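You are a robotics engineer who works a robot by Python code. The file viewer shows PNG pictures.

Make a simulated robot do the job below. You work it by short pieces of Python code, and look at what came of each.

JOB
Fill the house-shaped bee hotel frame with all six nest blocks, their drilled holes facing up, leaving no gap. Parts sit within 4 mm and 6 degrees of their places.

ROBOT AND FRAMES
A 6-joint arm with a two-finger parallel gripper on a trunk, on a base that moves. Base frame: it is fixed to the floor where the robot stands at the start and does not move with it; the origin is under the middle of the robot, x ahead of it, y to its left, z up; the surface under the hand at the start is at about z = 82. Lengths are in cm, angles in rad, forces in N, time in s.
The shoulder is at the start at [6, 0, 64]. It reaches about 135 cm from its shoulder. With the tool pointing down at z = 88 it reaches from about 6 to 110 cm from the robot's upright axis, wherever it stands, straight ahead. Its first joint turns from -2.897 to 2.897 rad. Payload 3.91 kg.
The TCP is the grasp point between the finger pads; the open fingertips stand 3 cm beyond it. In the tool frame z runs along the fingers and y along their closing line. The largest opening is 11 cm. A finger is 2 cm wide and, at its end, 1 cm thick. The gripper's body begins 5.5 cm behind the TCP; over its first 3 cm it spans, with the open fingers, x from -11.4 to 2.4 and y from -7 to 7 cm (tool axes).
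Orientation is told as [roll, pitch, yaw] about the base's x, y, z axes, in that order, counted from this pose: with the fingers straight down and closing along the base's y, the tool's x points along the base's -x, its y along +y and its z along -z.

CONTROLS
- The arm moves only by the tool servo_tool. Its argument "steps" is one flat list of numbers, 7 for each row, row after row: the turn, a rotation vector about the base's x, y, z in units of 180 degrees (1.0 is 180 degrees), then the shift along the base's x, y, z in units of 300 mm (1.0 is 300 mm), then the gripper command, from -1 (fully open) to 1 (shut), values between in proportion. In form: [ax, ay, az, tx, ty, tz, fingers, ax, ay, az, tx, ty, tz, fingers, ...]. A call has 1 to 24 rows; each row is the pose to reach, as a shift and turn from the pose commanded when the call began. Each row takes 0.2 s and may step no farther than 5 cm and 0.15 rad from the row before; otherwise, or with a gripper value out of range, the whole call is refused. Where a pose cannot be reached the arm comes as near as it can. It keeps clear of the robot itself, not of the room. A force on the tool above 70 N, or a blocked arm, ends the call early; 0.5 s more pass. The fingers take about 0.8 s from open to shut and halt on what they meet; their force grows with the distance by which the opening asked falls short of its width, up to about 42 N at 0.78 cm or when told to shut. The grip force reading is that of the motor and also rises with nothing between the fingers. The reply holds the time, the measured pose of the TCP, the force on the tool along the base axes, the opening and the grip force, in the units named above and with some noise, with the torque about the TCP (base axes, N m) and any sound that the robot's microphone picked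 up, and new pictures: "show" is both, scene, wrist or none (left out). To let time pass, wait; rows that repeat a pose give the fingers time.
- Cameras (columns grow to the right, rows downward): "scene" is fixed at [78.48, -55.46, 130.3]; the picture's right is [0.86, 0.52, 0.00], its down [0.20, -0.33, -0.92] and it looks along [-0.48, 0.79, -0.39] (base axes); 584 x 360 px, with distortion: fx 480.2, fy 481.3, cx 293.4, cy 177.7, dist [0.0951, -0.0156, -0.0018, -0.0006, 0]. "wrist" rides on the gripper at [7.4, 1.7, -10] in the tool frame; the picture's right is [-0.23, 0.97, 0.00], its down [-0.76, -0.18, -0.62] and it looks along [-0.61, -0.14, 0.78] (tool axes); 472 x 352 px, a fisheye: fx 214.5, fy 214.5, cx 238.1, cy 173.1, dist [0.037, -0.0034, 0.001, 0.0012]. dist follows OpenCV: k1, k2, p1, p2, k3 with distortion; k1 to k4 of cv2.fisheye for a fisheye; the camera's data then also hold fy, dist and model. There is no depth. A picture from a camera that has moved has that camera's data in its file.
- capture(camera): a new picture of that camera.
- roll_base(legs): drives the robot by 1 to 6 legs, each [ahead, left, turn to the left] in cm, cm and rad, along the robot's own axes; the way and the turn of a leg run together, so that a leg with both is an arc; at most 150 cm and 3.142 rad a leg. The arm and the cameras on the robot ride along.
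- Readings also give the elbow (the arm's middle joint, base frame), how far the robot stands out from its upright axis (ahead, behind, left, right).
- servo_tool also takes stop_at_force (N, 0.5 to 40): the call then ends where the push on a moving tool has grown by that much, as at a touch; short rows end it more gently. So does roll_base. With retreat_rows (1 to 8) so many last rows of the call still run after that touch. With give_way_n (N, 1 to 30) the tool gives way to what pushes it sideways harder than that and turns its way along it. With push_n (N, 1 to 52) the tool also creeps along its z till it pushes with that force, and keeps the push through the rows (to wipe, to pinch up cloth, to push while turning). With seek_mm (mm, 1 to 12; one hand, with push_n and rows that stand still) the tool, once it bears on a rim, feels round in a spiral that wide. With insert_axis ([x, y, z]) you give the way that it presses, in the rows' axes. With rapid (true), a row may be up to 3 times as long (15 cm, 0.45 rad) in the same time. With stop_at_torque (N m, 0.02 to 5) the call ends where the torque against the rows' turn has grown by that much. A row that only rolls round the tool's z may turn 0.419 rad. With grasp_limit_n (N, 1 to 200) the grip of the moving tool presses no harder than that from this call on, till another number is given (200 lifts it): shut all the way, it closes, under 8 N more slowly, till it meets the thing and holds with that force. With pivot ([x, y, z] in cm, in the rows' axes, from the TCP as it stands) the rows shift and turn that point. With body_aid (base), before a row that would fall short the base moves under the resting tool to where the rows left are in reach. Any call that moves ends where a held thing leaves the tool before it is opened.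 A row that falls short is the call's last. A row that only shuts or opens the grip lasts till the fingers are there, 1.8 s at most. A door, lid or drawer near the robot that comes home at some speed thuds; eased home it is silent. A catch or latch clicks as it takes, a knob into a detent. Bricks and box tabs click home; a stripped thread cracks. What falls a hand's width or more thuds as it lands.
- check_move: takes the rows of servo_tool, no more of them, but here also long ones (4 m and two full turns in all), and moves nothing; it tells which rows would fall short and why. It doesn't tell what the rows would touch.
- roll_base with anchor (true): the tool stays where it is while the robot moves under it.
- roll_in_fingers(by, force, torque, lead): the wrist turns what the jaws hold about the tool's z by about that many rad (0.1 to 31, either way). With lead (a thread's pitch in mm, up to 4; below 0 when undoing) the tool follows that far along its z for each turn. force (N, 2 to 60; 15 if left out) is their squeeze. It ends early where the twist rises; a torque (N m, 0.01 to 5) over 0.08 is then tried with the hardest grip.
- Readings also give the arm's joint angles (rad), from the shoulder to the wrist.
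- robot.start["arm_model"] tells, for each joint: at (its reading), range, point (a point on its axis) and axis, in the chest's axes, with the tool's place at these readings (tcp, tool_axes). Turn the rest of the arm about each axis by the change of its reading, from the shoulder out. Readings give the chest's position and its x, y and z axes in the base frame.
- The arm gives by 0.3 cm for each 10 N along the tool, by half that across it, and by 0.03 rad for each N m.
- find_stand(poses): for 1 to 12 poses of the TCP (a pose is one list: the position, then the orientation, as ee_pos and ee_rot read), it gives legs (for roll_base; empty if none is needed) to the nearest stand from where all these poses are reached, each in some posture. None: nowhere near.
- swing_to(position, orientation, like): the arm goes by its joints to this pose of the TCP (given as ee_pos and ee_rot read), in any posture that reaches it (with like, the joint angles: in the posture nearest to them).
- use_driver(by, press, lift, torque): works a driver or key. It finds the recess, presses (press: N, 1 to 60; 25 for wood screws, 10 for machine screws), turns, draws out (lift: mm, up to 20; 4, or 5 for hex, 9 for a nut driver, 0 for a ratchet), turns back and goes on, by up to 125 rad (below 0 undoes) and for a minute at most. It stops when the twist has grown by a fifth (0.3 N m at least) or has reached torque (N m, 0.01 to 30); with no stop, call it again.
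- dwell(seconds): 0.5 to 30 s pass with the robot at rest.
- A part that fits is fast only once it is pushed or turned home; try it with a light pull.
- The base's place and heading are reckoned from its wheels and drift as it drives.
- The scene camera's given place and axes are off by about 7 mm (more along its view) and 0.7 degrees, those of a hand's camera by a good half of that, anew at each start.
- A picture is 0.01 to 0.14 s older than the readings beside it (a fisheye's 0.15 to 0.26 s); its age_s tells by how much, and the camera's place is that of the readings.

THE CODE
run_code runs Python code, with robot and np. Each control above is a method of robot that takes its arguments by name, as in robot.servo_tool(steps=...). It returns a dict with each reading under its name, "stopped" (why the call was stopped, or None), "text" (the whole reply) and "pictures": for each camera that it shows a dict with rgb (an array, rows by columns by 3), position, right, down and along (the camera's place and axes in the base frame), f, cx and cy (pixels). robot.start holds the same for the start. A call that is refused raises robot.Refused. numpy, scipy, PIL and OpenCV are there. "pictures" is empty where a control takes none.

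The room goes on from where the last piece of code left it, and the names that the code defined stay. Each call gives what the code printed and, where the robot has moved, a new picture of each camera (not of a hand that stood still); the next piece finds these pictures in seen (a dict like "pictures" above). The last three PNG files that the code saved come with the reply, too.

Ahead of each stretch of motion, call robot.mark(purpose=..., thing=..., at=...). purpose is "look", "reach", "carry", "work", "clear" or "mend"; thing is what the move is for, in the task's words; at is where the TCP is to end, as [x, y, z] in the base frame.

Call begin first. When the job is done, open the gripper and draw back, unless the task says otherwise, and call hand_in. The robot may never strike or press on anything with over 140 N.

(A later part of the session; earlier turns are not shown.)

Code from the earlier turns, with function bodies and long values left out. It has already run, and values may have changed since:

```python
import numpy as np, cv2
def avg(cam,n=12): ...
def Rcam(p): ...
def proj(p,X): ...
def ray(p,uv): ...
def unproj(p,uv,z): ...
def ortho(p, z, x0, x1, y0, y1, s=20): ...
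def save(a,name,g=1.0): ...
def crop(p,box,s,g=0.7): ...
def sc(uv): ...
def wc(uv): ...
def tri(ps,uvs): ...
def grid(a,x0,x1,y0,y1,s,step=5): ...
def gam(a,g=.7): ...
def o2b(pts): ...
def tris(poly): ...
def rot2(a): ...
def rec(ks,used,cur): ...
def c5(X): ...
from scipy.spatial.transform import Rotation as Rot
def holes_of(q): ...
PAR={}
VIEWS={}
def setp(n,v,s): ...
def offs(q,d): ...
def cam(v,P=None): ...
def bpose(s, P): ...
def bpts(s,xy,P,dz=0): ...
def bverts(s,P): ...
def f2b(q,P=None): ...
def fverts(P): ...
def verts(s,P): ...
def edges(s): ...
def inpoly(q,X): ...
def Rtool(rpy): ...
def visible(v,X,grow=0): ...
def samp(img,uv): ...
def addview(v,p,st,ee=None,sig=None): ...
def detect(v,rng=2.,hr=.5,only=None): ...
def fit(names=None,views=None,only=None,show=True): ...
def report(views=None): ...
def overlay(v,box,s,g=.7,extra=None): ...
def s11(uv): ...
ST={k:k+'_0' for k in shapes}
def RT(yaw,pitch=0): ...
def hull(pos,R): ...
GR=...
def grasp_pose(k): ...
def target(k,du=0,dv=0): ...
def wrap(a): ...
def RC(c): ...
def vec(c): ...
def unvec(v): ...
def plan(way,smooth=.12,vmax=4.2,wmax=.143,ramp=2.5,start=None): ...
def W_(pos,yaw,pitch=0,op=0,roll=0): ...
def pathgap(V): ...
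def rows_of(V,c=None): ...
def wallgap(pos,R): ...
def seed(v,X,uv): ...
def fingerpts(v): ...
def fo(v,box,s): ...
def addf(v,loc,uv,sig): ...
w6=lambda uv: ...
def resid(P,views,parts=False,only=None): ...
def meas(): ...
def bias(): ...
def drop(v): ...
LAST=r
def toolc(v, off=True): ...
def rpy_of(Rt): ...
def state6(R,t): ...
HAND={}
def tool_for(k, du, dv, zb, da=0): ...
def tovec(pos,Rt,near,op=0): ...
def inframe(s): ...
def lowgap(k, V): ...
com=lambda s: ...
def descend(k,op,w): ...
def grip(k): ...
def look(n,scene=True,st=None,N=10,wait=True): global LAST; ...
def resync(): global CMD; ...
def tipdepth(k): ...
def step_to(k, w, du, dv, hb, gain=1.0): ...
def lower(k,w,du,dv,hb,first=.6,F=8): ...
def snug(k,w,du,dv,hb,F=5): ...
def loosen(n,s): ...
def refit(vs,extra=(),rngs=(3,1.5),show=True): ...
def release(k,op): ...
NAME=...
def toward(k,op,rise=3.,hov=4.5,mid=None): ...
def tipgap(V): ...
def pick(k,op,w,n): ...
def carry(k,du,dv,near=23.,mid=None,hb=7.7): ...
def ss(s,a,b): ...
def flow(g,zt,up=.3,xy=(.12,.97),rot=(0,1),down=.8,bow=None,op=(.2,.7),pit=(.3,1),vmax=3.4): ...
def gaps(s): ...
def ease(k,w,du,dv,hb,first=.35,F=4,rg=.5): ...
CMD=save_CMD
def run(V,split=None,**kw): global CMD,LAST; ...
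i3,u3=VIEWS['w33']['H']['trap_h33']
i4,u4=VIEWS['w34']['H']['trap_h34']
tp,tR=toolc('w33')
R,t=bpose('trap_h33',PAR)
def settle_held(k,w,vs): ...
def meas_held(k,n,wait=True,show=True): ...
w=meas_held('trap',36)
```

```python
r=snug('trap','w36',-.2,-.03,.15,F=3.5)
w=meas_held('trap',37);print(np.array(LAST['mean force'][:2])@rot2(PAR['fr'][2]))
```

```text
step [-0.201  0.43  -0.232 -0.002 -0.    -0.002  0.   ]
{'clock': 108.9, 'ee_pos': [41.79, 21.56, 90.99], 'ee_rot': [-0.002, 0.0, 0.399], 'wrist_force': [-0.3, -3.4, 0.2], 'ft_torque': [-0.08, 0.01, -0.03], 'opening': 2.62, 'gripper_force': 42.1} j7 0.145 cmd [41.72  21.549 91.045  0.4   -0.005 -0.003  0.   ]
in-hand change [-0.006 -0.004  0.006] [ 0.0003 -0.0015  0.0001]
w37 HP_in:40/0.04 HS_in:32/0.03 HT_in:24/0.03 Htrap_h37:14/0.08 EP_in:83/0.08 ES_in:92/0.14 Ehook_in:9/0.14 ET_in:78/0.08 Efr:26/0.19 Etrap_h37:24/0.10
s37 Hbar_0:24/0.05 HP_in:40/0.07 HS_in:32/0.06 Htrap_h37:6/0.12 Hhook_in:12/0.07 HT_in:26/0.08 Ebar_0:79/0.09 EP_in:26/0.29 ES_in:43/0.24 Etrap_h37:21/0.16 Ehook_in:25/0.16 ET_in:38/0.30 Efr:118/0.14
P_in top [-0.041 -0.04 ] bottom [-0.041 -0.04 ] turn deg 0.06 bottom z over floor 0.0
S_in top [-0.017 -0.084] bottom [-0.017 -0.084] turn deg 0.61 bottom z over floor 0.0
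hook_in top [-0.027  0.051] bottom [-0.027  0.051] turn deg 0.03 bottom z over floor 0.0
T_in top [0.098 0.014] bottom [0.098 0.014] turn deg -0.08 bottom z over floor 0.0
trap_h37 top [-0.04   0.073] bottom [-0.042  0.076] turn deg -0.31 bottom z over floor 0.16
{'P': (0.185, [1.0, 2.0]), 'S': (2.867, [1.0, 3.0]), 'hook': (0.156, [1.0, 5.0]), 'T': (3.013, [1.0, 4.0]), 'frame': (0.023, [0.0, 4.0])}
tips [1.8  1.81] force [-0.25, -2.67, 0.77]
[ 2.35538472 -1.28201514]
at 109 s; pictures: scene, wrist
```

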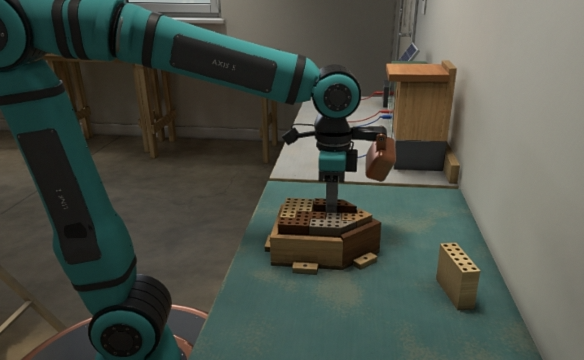

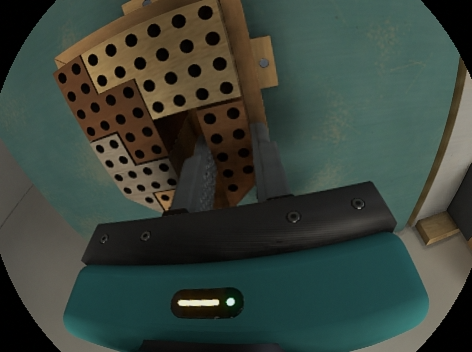

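```python
release('trap',3.6)
GR['bar']=((.5,1.5),90,0,1.7,1)
p,y,pt=grasp_pose('bar');g=W_(p+[0,0,4.3],y,pt,4.8)
V=flow(g,g[2]+1.8,up=.3,xy=(.2,1.),rot=(0.12,.9),op=(.3,.8),vmax=3.2);print(len(V),tipgap(V[1:]),pathgap(V),V[:4].round(2))
chk=robot.check_move(steps=rows_of(V))['text'];print(chk);assert 'every row' in chk and pathgap(V)>1.5
robot.mark(purpose='reach',thing=NAME['bar'],at=[float(x) for x in p])
r=run(V);look(38);refit(['w38','s38'])
save(overlay('w38',(0,0,472,230),3),'w.png');save(overlay('s38',(240,100,560,360),4),'s.png')
```

```text
{'clock': 110.0, 'ee_pos': [41.68, 21.63, 91.0], 'ee_rot': [-0.002, 0.002, 0.399], 'wrist_force': [-0.3, 0.5, -0.1], 'ft_torque': [0.02, 0.03, 0.03], 'opening': 3.58, 'gripper_force': 0.2} j7 0.147 cmd [41.72  21.549 91.045  0.4   -0.005 -0.003  3.6  ]
16 3.335014074282327 1.9619766658309459 [[41.72 21.55 92.41  0.4  -0.   -0.    3.6 ]
 [41.72 21.55 94.68  0.44 -0.   -0.    3.6 ]
 [41.72 21.55 95.59  0.58 -0.   -0.    3.6 ]
 [42.06 21.47 96.1   0.71 -0.   -0.    3.6 ]]
every row is in reach
{'clock': 113.9, 'ee_pos': [66.84, 15.51, 94.01], 'ee_rot': [0.004, 0.002, 2.214], 'wrist_force': [0.0, 0.1, 0.2], 'ft_torque': [0.0, 0.01, 0.01], 'opening': 4.81, 'gripper_force': 0.0} j7 -1.963 cmd [67.138 15.464 94.419  2.217  0.     0.     4.8  ]
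fr [32.7614 19.1263 -1.1664] view [array([-0.   ,  0.001, -0.002,  0.008,  0.009,  0.033])]
w38 Hbar_0:24/0.03 HS_in:10/0.04 Ebar_0:79/0.11 EP_in:4/0.11 ES_in:18/0.18 ET_in:7/0.17 Efr:56/0.06
s38 Hbar_0:20/0.05 HP_in:40/0.06 HS_in:32/0.05 Htrap_in:18/0.07 Hhook_in:12/0.06 HT_in:26/0.06 Ebar_0:50/0.06 EP_in:26/0.18 ES_in:45/0.31 Etrap_in:31/0.30 Ehook_in:30/0.20 ET_in:40/0.34 Efr:111/0.12
P_in top [-0.05  -0.031] bottom [-0.05  -0.031] turn deg 0.07 bottom z over floor 0.0
S_in top [-0.032 -0.063] bottom [-0.032 -0.063] turn deg 0.51 bottom z over floor 0.0
trap_in top [0.033 0.062] bottom [0.033 0.062] turn deg -0.13 bottom z over floor 0.0
hook_in top [-0.06   0.068] bottom [-0.06   0.068] turn deg 0.01 bottom z over floor 0.0
T_in top [0.1   0.041] bottom [0.1   0.041] turn deg 0.01 bottom z over floor 0.0
at 114 s; pictures: scene, wrist, w.png, s.png
```

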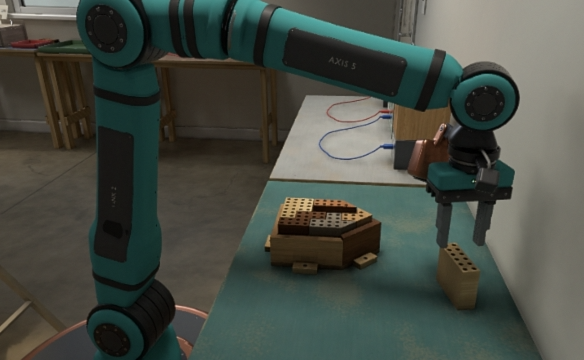

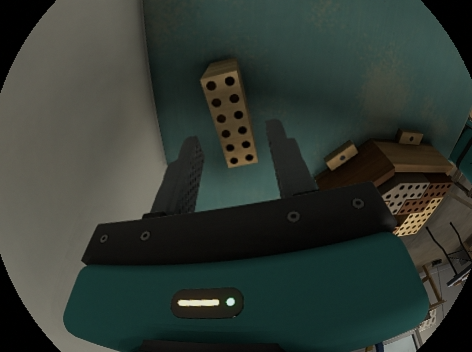

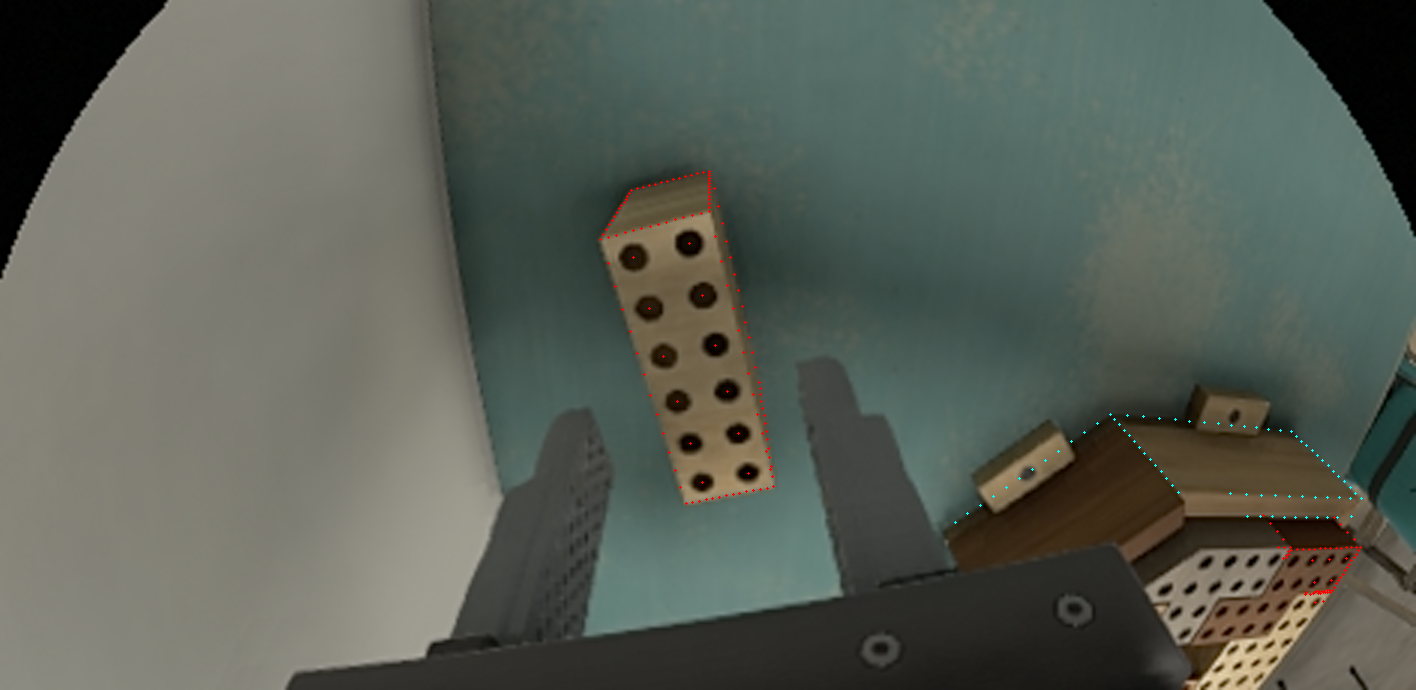

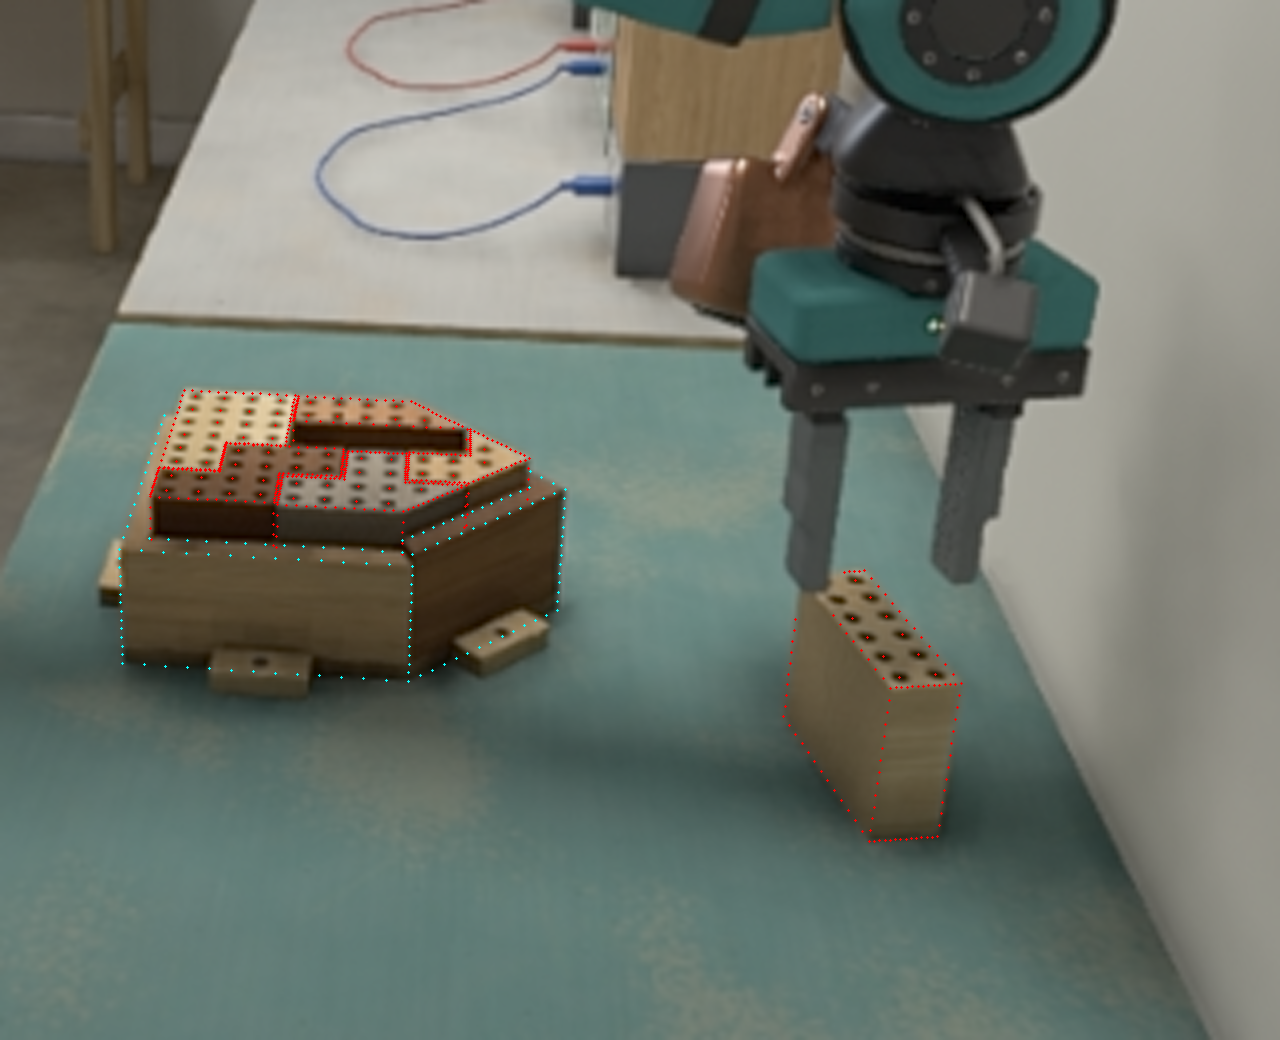

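```python
def pick(k,op,w,n):
    r=descend(k,op,w);assert not r['stopped']
    r=grip(k);assert not r['stopped'];meas_held(k,n,wait=False)
    robot.mark(purpose='carry',thing=NAME[k],at=[float(x) for x in tool_for(k,0,0,PAR['zf'][0]+2)[0]])
    v=vec(CMD);v[2]+=1.2;r=run(plan([v],vmax=.7,ramp=2));assert not r['stopped'];return meas_held(k,n+1)
w=pick('bar',4.8,'w38',39)
R,t=HAND['bar'];print('tip in block cells',((np.array([0,0,3.])-t)@R)/[PAR['c'][0],PAR['c'][0],1])
save(overlay(w,(100,20,400,230),4),'w.png')
```

```text
step [ 0.179 -0.057 -4.049  0.004 -0.002 -0.001  0.   ]
{'clock': 115.6, 'ee_pos': [67.24, 15.47, 90.13], 'ee_rot': [0.004, 0.003, 2.214], 'wrist_force': [-0.5, -0.3, -0.2], 'ft_torque': [-0.02, 0.01, -0.03], 'opening': 4.81, 'gripper_force': 0.1} j7 -1.963 cmd [67.317 15.406 90.37   2.221 -0.002 -0.001  4.8  ]
{'clock': 116.2, 'ee_pos': [67.24, 15.47, 90.12], 'ee_rot': [0.003, 0.001, 2.218], 'wrist_force': [-0.2, 0.1, 0.4], 'ft_torque': [0.02, 0.0, 0.0], 'opening': 2.62, 'gripper_force': 41.7} j7 -1.967 cmd [67.317 15.406 90.37   2.221 -0.002 -0.001  0.   ]
w39 Hbar_h39:14/0.10 HS_in:8/0.01 Ebar_h39:58/0.09 EP_in:3/0.05 ES_in:16/0.17 ET_in:8/0.14 Efr:41/0.13
tips [1.68 1.69]
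{'clock': 117.3, 'ee_pos': [67.12, 15.47, 91.5], 'ee_rot': [0.005, 0.001, 2.216], 'wrist_force': [-0.6, -0.3, 0.0], 'ft_torque': [0.02, 0.01, -0.01], 'opening': 2.62, 'gripper_force': 42.1} j7 -1.963 cmd [67.317 15.406 91.57   2.221 -0.002 -0.001  0.   ]
in-hand change [ 0.001  0.002 -0.002] [-0.0008  0.0006 -0.    ]
w40 HS_in:8/0.04 Hbar_h40:12/0.05 EP_in:1/0.10 ES_in:17/0.16 ET_in:2/0.10 Efr:47/0.08 Ebar_h40:57/0.09
s40 Hbar_h40:8/0.05 HP_in:40/0.05 HS_in:32/0.06 Htrap_in:18/0.07 Hhook_in:12/0.06 HT_in:26/0.05 Ebar_h40:44/0.09 EP_in:29/0.17 ES_in:44/0.26 Etrap_in:30/0.30 Ehook_in:29/0.14 ET_in:37/0.29 Efr:106/0.12
P_in top [-0.045 -0.033] bottom [-0.045 -0.033] turn deg 0.13 bottom z over floor 0.0
S_in top [-0.02  -0.062] bottom [-0.02  -0.062] turn deg 0.7 bottom z over floor 0.0
trap_in top [0.047 0.057] bottom [0.047 0.057] turn deg -0.08 bottom z over floor 0.0
hook_in top [-0.064  0.068] bottom [-0.064  0.068] turn deg 0.03 bottom z over floor 0.0
T_in top [0.101 0.042] bottom [0.101 0.042] turn deg 0.08 bottom z over floor 0.0
bar_h40 top [12.55  20.436] bottom [12.572 20.389] turn deg 103.76 bottom z over floor 0.39
{'P': (23.582, [4.6, 9.9]), 'S': (20.138, [4.6, 9.9]), 'trap': (17.252, [4.6, 9.9]), 'hook': (13.346, [4.6, 9.9]), 'T': (14.616, [4.6, 9.9]), 'frame': (-21.569, [7.3, 11.6])}
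tips [1.68 1.69] force [-0.18, -0.21, -0.89]
tip in block cells [ 0.49516199  1.47465655 -1.68637333]
at 118 s; pictures: scene, wrist, w.png
```

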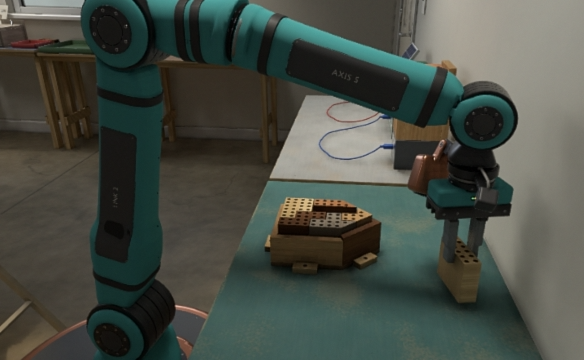

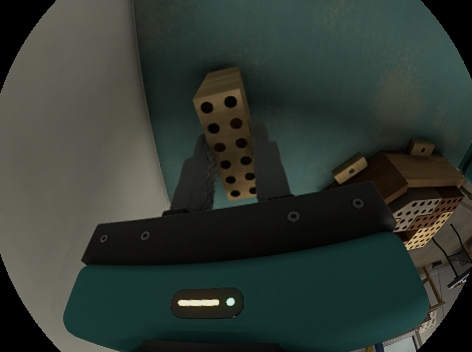

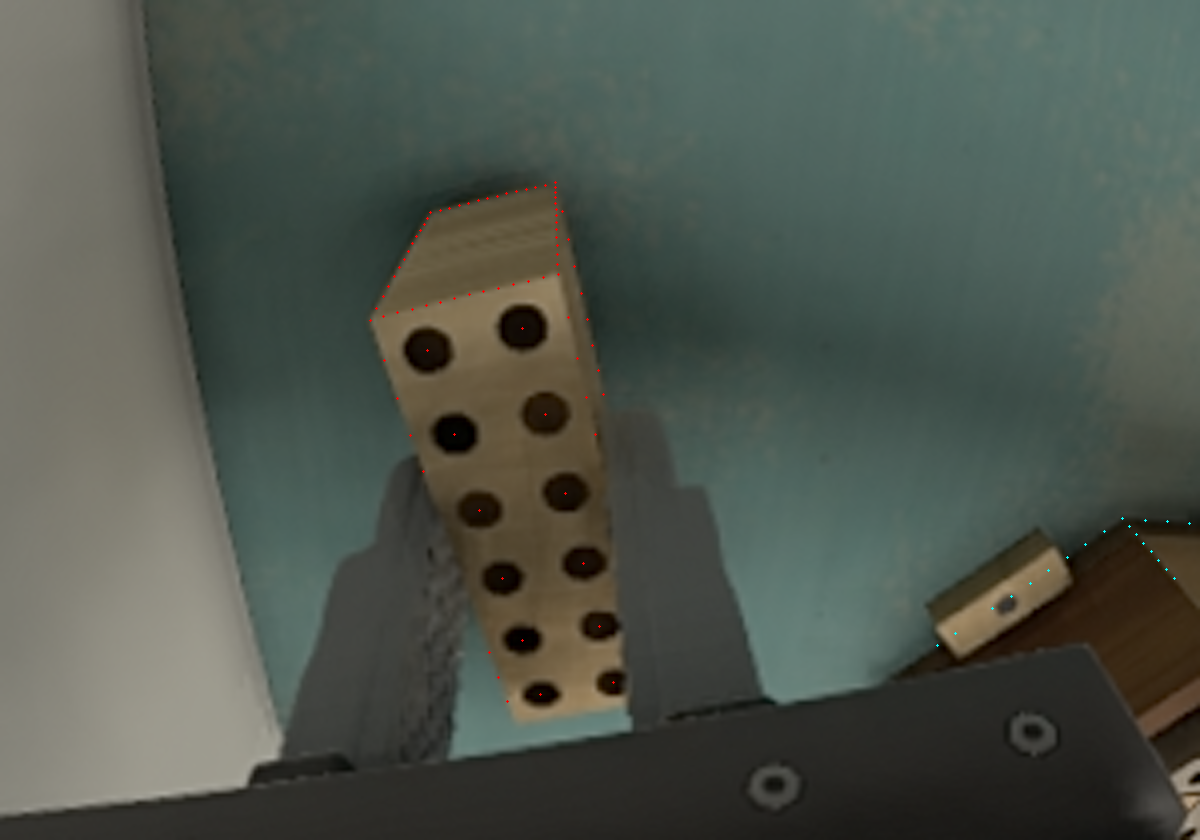

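```python
g=tovec(*tool_for('bar',0,.1,PAR['zf'][0]+7.6),np.radians(23))
V=flow(g,g[2]+1.3,xy=(.05,.92),rot=(.12,1),up=.3);print(len(V),pathgap(V),lowgap('bar',V));assert pathgap(V)>1.5 and lowgap('bar',V)>.45
chk=robot.check_move(steps=rows_of(V))['text'];print(chk);assert 'every row' in chk
r=run(V);assert not r['stopped']
w=meas_held('bar',41)
save(overlay(w,(100,0,400,230),4),'w.png');save(overlay('s41',(240,130,420,290),7),'s.png')
```

```text
16 1.8209584262545064 0.5898757729606672
every row is in reach
{'clock': 121.6, 'ee_pos': [43.52, 19.26, 98.59], 'ee_rot': [-0.001, 0.014, 0.402], 'wrist_force': [-0.1, 0.1, -0.6], 'ft_torque': [-0.01, -0.01, 0.02], 'opening': 2.62, 'gripper_force': 42.5} j7 0.075 cmd [43.481 19.156 98.669  0.404  0.003 -0.002  0.   ]
in-hand change [-0.002 -0.002  0.009] [ 0.0015 -0.     -0.0012]
w41 HP_in:36/0.04 HS_in:26/0.04 Htrap_in:16/0.06 HT_in:16/0.07 Hbar_h41:14/0.05 EP_in:65/0.07 ES_in:54/0.14 Etrap_in:22/0.13 ET_in:32/0.10 Efr:38/0.13 Ebar_h41:48/0.13
s41 Hbar_h41:16/0.10 HP_in:38/0.06 HS_in:32/0.05 Hhook_in:12/0.07 HT_in:26/0.11 Ebar_h41:52/0.13 EP_in:23/0.28 ES_in:45/0.25 Etrap_in:1/0.99 Ehook_in:30/0.19 ET_in:40/0.23 Efr:116/0.15
P_in top [-0.057 -0.041] bottom [-0.057 -0.041] turn deg 0.15 bottom z over floor 0.0
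S_in top [-0.04 -0.08] bottom [-0.04 -0.08] turn deg 0.66 bottom z over floor 0.0
trap_in top [-0.04   0.035] bottom [-0.04   0.035] turn deg 0.06 bottom z over floor 0.0
hook_in top [-0.057  0.04 ] bottom [-0.057  0.04 ] turn deg 0.01 bottom z over floor 0.0
T_in top [0.065 0.024] bottom [0.065 0.024] turn deg -0.13 bottom z over floor 0.0
bar_h41 top [-0.096  0.077] bottom [-0.093  0.002] turn deg -0.07 bottom z over floor 7.54
{'P': (0.114, [2.0, 2.0]), 'S': (0.081, [2.0, 2.9]), 'trap': (0.013, [1.0, 2.1]), 'hook': (0.104, [2.0, 5.0]), 'T': (0.231, [2.0, 3.0]), 'frame': (0.054, [1.0, 5.0])}
tips [1.68 1.68] force [0.23, 0.29, -0.78]
at 122 s; pictures: scene, wrist, w.png, s.png
```

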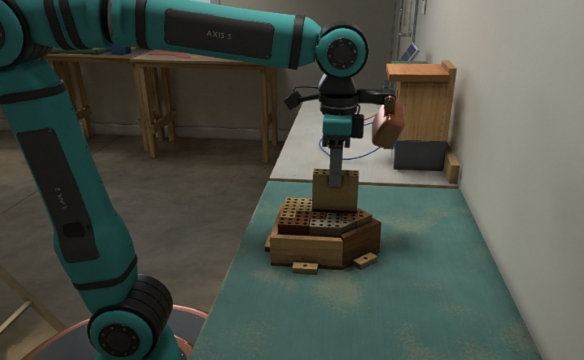

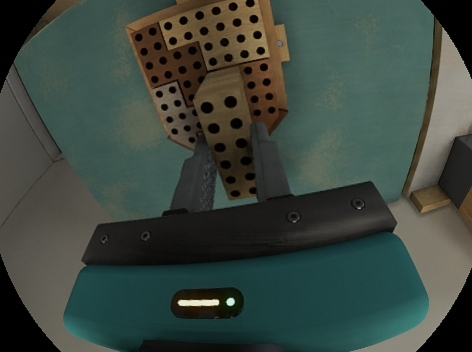

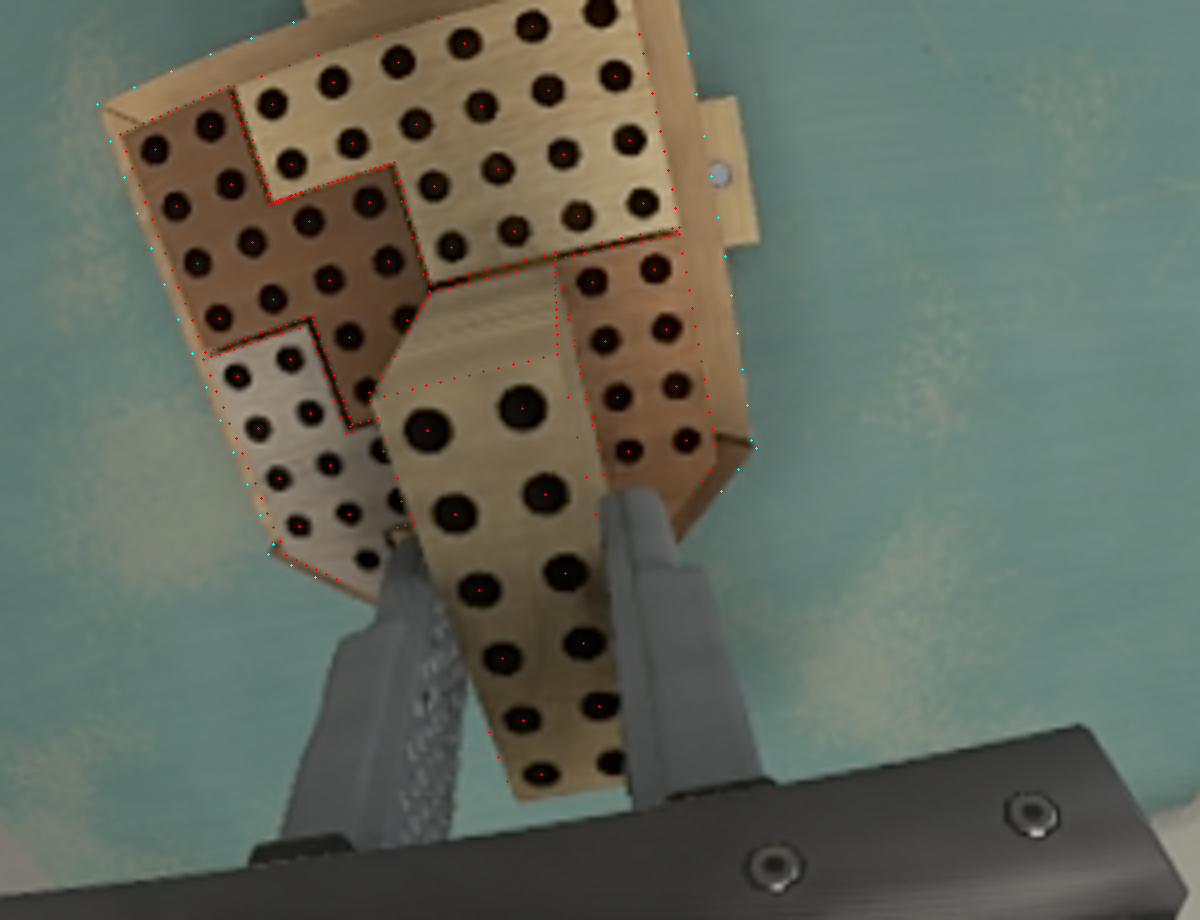

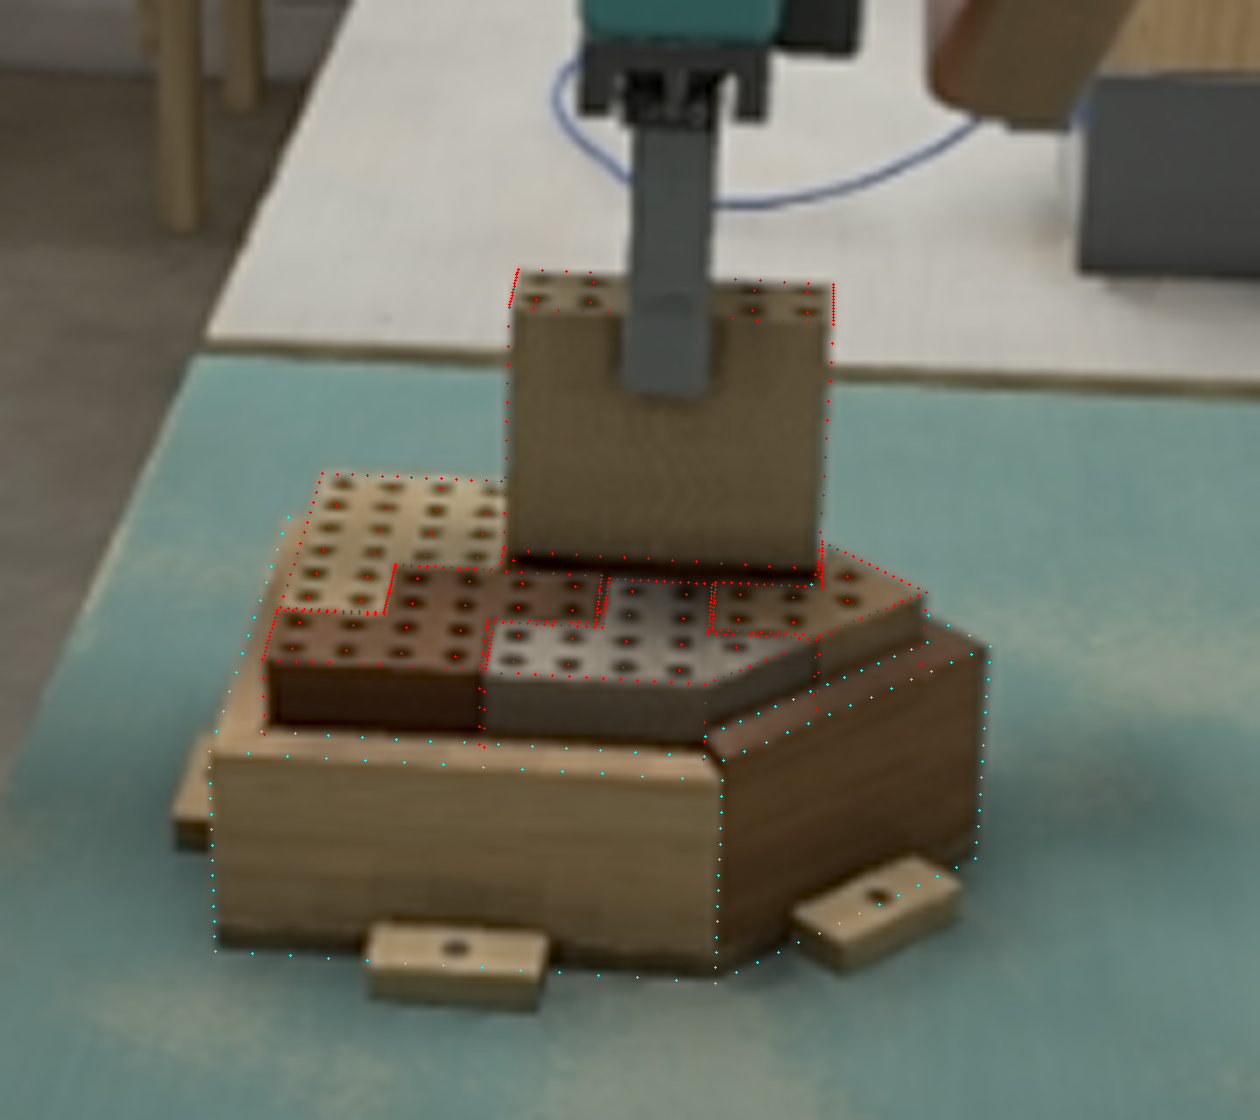

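```python
g=step_to('bar','w41',-.06,0.,7.2);c=vec(CMD);g[4:6]=c[4:6]+.5*(g[4:6]-c[4:6])
r=run([c+(g-c)*.6,g],stop_at_force=3)
if r['stopped']: resync()
w=meas_held('bar',42)
```

```text
step [-0.07  -0.069 -0.339  0.001 -0.011  0.     0.   ]
{'clock': 123.1, 'ee_pos': [43.38, 19.05, 98.27], 'ee_rot': [0.001, 0.005, 0.404], 'wrist_force': [0.1, 0.1, -1.3], 'ft_torque': [0.02, 0.0, 0.01], 'opening': 2.62, 'gripper_force': 41.7} j7 0.072 cmd [43.411 19.086 98.329  0.406 -0.002 -0.002  0.   ]
in-hand change [-0.011 -0.005  0.028] [ 0.0009 -0.0015 -0.0004]
w42 HP_in:36/0.03 HS_in:26/0.03 Htrap_in:14/0.03 HT_in:14/0.04 Hbar_h42:14/0.06 EP_in:61/0.08 ES_in:51/0.14 Etrap_in:21/0.09 ET_in:30/0.07 Efr:37/0.13 Ebar_h42:45/0.14
s42 Hbar_h42:12/0.11 HP_in:38/0.06 HS_in:32/0.05 Hhook_in:12/0.07 HT_in:26/0.12 Ebar_h42:47/0.15 EP_in:22/0.27 ES_in:45/0.21 Etrap_in:1/0.11 Ehook_in:26/0.12 ET_in:38/0.24 Efr:117/0.16
P_in top [-0.054 -0.041] bottom [-0.054 -0.041] turn deg 0.19 bottom z over floor 0.0
S_in top [-0.038 -0.077] bottom [-0.038 -0.077] turn deg 0.73 bottom z over floor 0.0
trap_in top [-0.047  0.036] bottom [-0.047  0.036] turn deg 0.14 bottom z over floor 0.0
hook_in top [-0.037  0.035] bottom [-0.037  0.035] turn deg 0.14 bottom z over floor 0.0
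T_in top [0.068 0.029] bottom [0.068 0.029] turn deg -0.21 bottom z over floor 0.0
bar_h42 top [-0.013 -0.024] bottom [-0.017 -0.036] turn deg -0.01 bottom z over floor 7.18
{'P': (0.076, [1.9, 2.0]), 'S': (0.001, [2.0, 2.9]), 'trap': (0.095, [1.0, 2.1]), 'hook': (0.053, [2.0, 5.0]), 'T': (0.156, [2.0, 3.0]), 'frame': (0.132, [1.0, 5.0])}
tips [1.65 1.66] force [0.19, 0.06, -1.0]
at 124 s; pictures: scene, wrist
```

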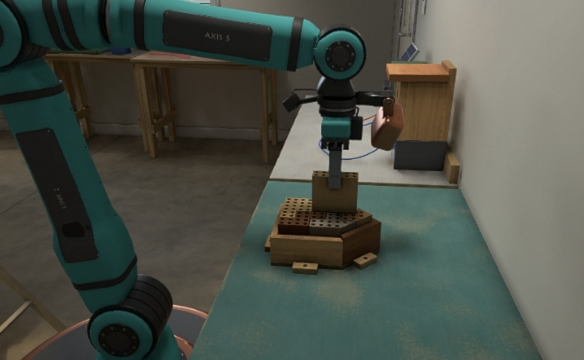

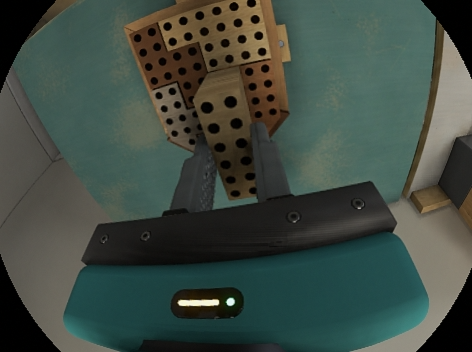

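```python
c=vec(CMD);m=c.copy();m[:2]+=rot2(PAR['fr'][2])@[-.04,.03];m[2]-=.08
V=[m+np.r_[0,0,-d,0,0,0,0] for d in(0,.15,.3,.5,.8)]
r=run(V,stop_at_force=3)
if r['stopped']: resync()
w=meas_held('bar',43)
save(overlay(w,(100,0,400,230),4),'w.png')
```

```text
{'clock': 125.0, 'ee_pos': [43.3, 19.16, 97.42], 'ee_rot': [0.001, 0.005, 0.404], 'wrist_force': [-0.6, 0.7, -0.1], 'ft_torque': [0.03, 0.0, -0.02], 'opening': 2.62, 'gripper_force': 41.9} j7 0.073 cmd [43.423 19.135 97.449  0.406 -0.002 -0.002  0.   ]
in-hand change [ 0.004  0.002 -0.01 ] [ 0.0003  0.0003 -0.0001]
w43 HP_in:36/0.03 HS_in:26/0.03 Htrap_in:12/0.05 HT_in:16/0.06 Hbar_h43:14/0.07 EP_in:60/0.07 ES_in:52/0.09 Etrap_in:22/0.09 ET_in:28/0.10 Efr:35/0.09 Ebar_h43:38/0.14
s43 Hbar_h43:12/0.12 HP_in:36/0.06 HS_in:32/0.06 Hhook_in:12/0.05 HT_in:26/0.11 Ebar_h43:38/0.15 EP_in:22/0.40 ES_in:44/0.24 Etrap_in:2/0.63 Ehook_in:29/0.14 ET_in:39/0.24 Efr:117/0.16
P_in top [-0.051 -0.042] bottom [-0.051 -0.042] turn deg 0.21 bottom z over floor 0.0
S_in top [-0.033 -0.079] bottom [-0.033 -0.079] turn deg 0.72 bottom z over floor 0.0
trap_in top [-0.045  0.033] bottom [-0.045  0.033] turn deg 0.0 bottom z over floor 0.0
hook_in top [-0.033  0.034] bottom [-0.033  0.034] turn deg 0.13 bottom z over floor 0.0
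T_in top [0.073 0.026] bottom [0.073 0.026] turn deg -0.09 bottom z over floor 0.0
bar_h43 top [-0.07  -0.065] bottom [-0.068 -0.074] turn deg 0.01 bottom z over floor 6.39
{'P': (0.039, [2.0, 2.0]), 'S': (0.058, [2.0, 2.9]), 'trap': (0.05, [1.0, 5.0]), 'hook': (0.109, [2.0, 5.0]), 'T': (0.214, [2.0, 3.1]), 'frame': (0.122, [1.0, 5.0])}
tips [1.66 1.67] force [-0.13, -0.27, -0.51]
at 126 s; pictures: scene, wrist, w.png
```

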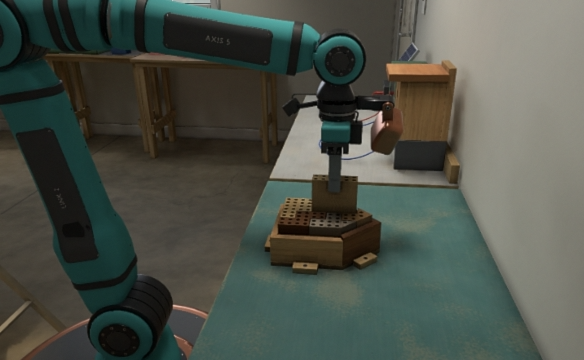

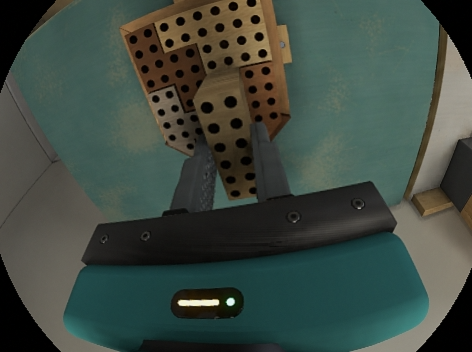

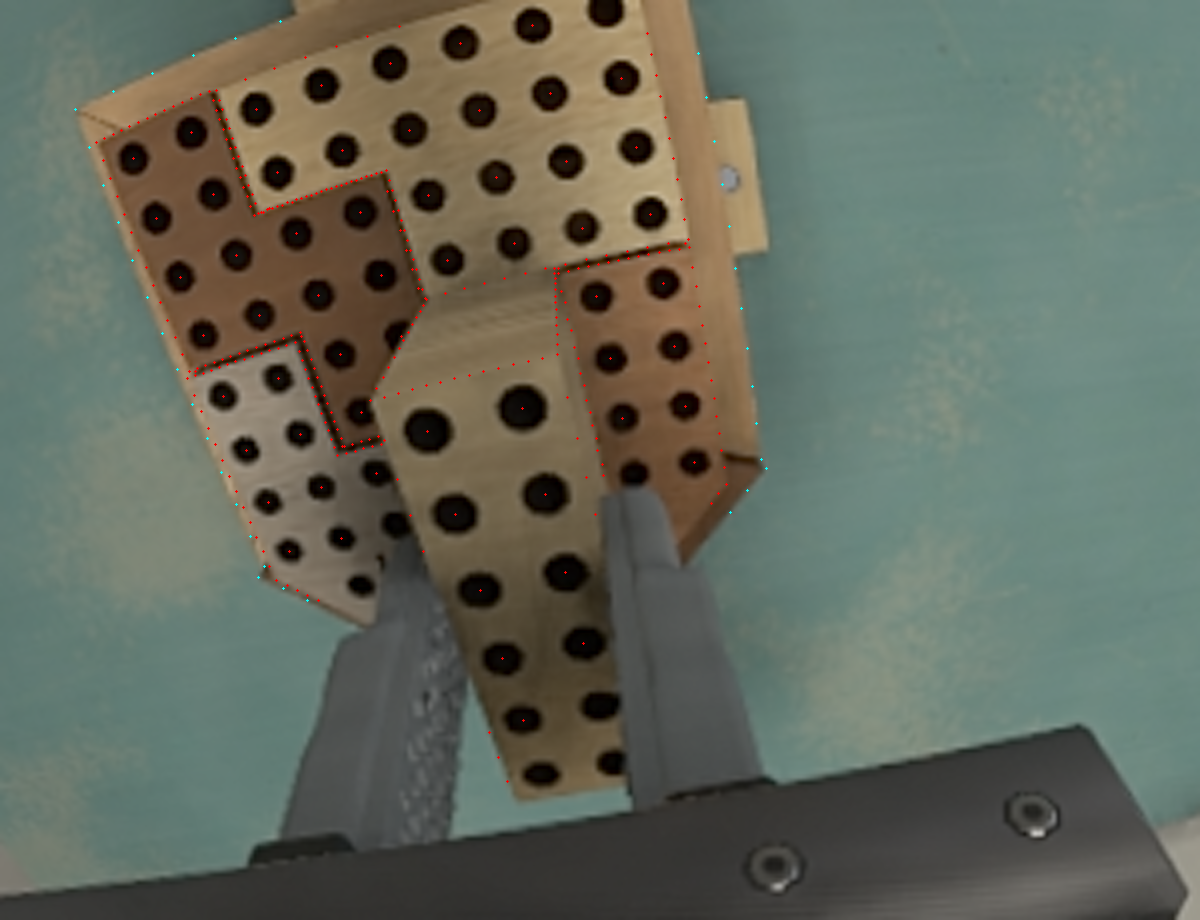

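```python
g=step_to('bar','w43',-.05,-.02,2.05);c=vec(CMD);g[3:6]=c[3:6]
r=run(plan([g],vmax=.5,ramp=1.5),stop_at_force=6)
if r['stopped']: resync()
w=meas_held('bar',44)
```

```text
step [ 0.048 -0.002 -4.338 -0.    -0.001  0.     0.   ]
{'clock': 127.9, 'ee_pos': [43.47, 19.13, 93.22], 'ee_rot': [-0.001, 0.006, 0.404], 'wrist_force': [-0.5, -0.2, -0.5], 'ft_torque': [0.0, 0.0, -0.03], 'opening': 2.62, 'gripper_force': 41.8} j7 0.073 cmd [43.472 19.133 93.111  0.406 -0.002 -0.002  0.   ]
in-hand change [ 0.004  0.002 -0.005] [0.0011 0.0001 0.0005]
w44 HP_in:34/0.05 HS_in:28/0.02 Htrap_in:10/0.04 HT_in:14/0.05 Hbar_h44:16/0.06 EP_in:70/0.10 ES_in:76/0.15 Etrap_in:27/0.08 Ehook_in:1/0.07 ET_in:51/0.09 Efr:22/0.18 Ebar_h44:33/0.11
s44 Hbar_h44:12/0.10 HP_in:40/0.05 HS_in:32/0.07 Hhook_in:12/0.04 HT_in:22/0.17 Ebar_h44:25/0.20 EP_in:24/0.26 ES_in:42/0.23 Ehook_in:24/0.16 ET_in:33/0.29 Efr:116/0.16
P_in top [-0.055 -0.041] bottom [-0.055 -0.041] turn deg 0.14 bottom z over floor 0.0
S_in top [-0.036 -0.081] bottom [-0.036 -0.081] turn deg 0.69 bottom z over floor 0.0
trap_in top [-0.059  0.037] bottom [-0.059  0.037] turn deg 0.12 bottom z over floor 0.0
hook_in top [-0.039  0.034] bottom [-0.039  0.034] turn deg 0.06 bottom z over floor 0.0
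T_in top [0.066 0.016] bottom [0.066 0.016] turn deg 0.06 bottom z over floor 0.0
bar_h44 top [-0.055  0.094] bottom [-0.035  0.077] turn deg -0.08 bottom z over floor 2.04
{'P': (0.188, [1.9, 2.0]), 'S': (0.028, [2.0, 2.9]), 'trap': (0.085, [1.0, 2.0]), 'hook': (0.026, [1.0, 5.0]), 'T': (0.171, [2.0, 4.0]), 'frame': (0.042, [1.0, 5.0])}
tips [1.67 1.68] force [-0.32, -0.88, -0.63]
at 128 s; pictures: scene, wrist
```

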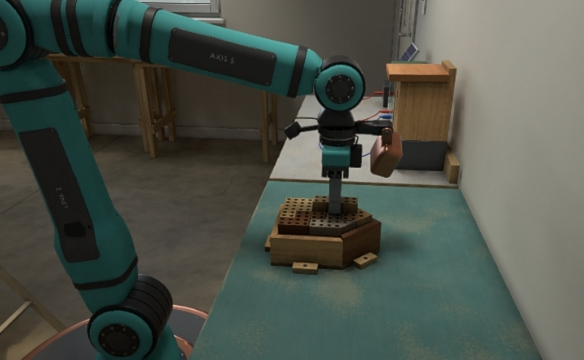

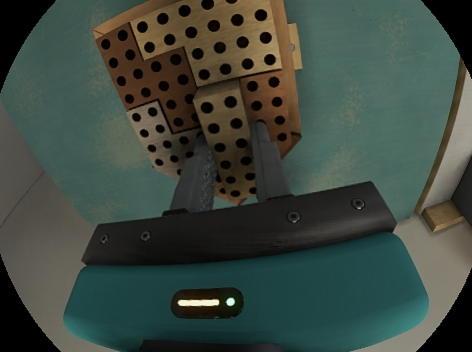

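```python
release('bar',4.2)
look(45);refit(['w45','s45'])
save(overlay('w45',(100,0,400,230),4),'w.png');save(overlay('s45',(240,130,420,290),7),'s.png')
```

```text
{'clock': 129.1, 'ee_pos': [43.48, 19.11, 93.21], 'ee_rot': [-0.001, 0.005, 0.4], 'wrist_force': [-0.5, 0.6, 0.6], 'ft_torque': [-0.01, -0.01, 0.01], 'opening': 4.21, 'gripper_force': 0.0} j7 0.072 cmd [43.472 19.133 93.111  0.406 -0.002 -0.002  4.2  ]
fr [32.7795 19.1333 -1.167 ] view [array([ 0.001,  0.001, -0.   , -0.008,  0.025, -0.024])]
w45 Hbar_in:24/0.04 HP_in:34/0.03 HS_in:32/0.04 Htrap_in:8/0.49 Hhook_in:6/0.05 HT_in:14/0.04 Ebar_in:52/0.16 EP_in:70/0.10 ES_in:82/0.20 Etrap_in:29/0.22 Ehook_in:33/0.32 ET_in:57/0.09 Efr:26/0.21
s45 Hbar_in:12/0.06 HP_in:40/0.06 HS_in:32/0.07 Htrap_in:6/0.06 Hhook_in:12/0.08 HT_in:18/0.14 Ebar_in:20/0.65 EP_in:25/0.28 ES_in:41/0.31 Etrap_in:19/0.38 Ehook_in:27/0.21 ET_in:32/0.29 Efr:115/0.17
bar_in top [-0.038  0.044] bottom [-0.038  0.044] turn deg -0.68 bottom z over floor 0.0
P_in top [-0.051 -0.042] bottom [-0.051 -0.042] turn deg 0.13 bottom z over floor 0.0
S_in top [-0.032 -0.083] bottom [-0.032 -0.083] turn deg 0.68 bottom z over floor 0.0
trap_in top [0.021 0.031] bottom [0.021 0.031] turn deg -0.47 bottom z over floor 0.0
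hook_in top [-0.05   0.038] bottom [-0.05   0.038] turn deg -0.14 bottom z over floor 0.0
T_in top [0.072 0.016] bottom [0.072 0.016] turn deg 0.12 bottom z over floor 0.0
at 130 s; pictures: scene, wrist, w.png, s.png
```

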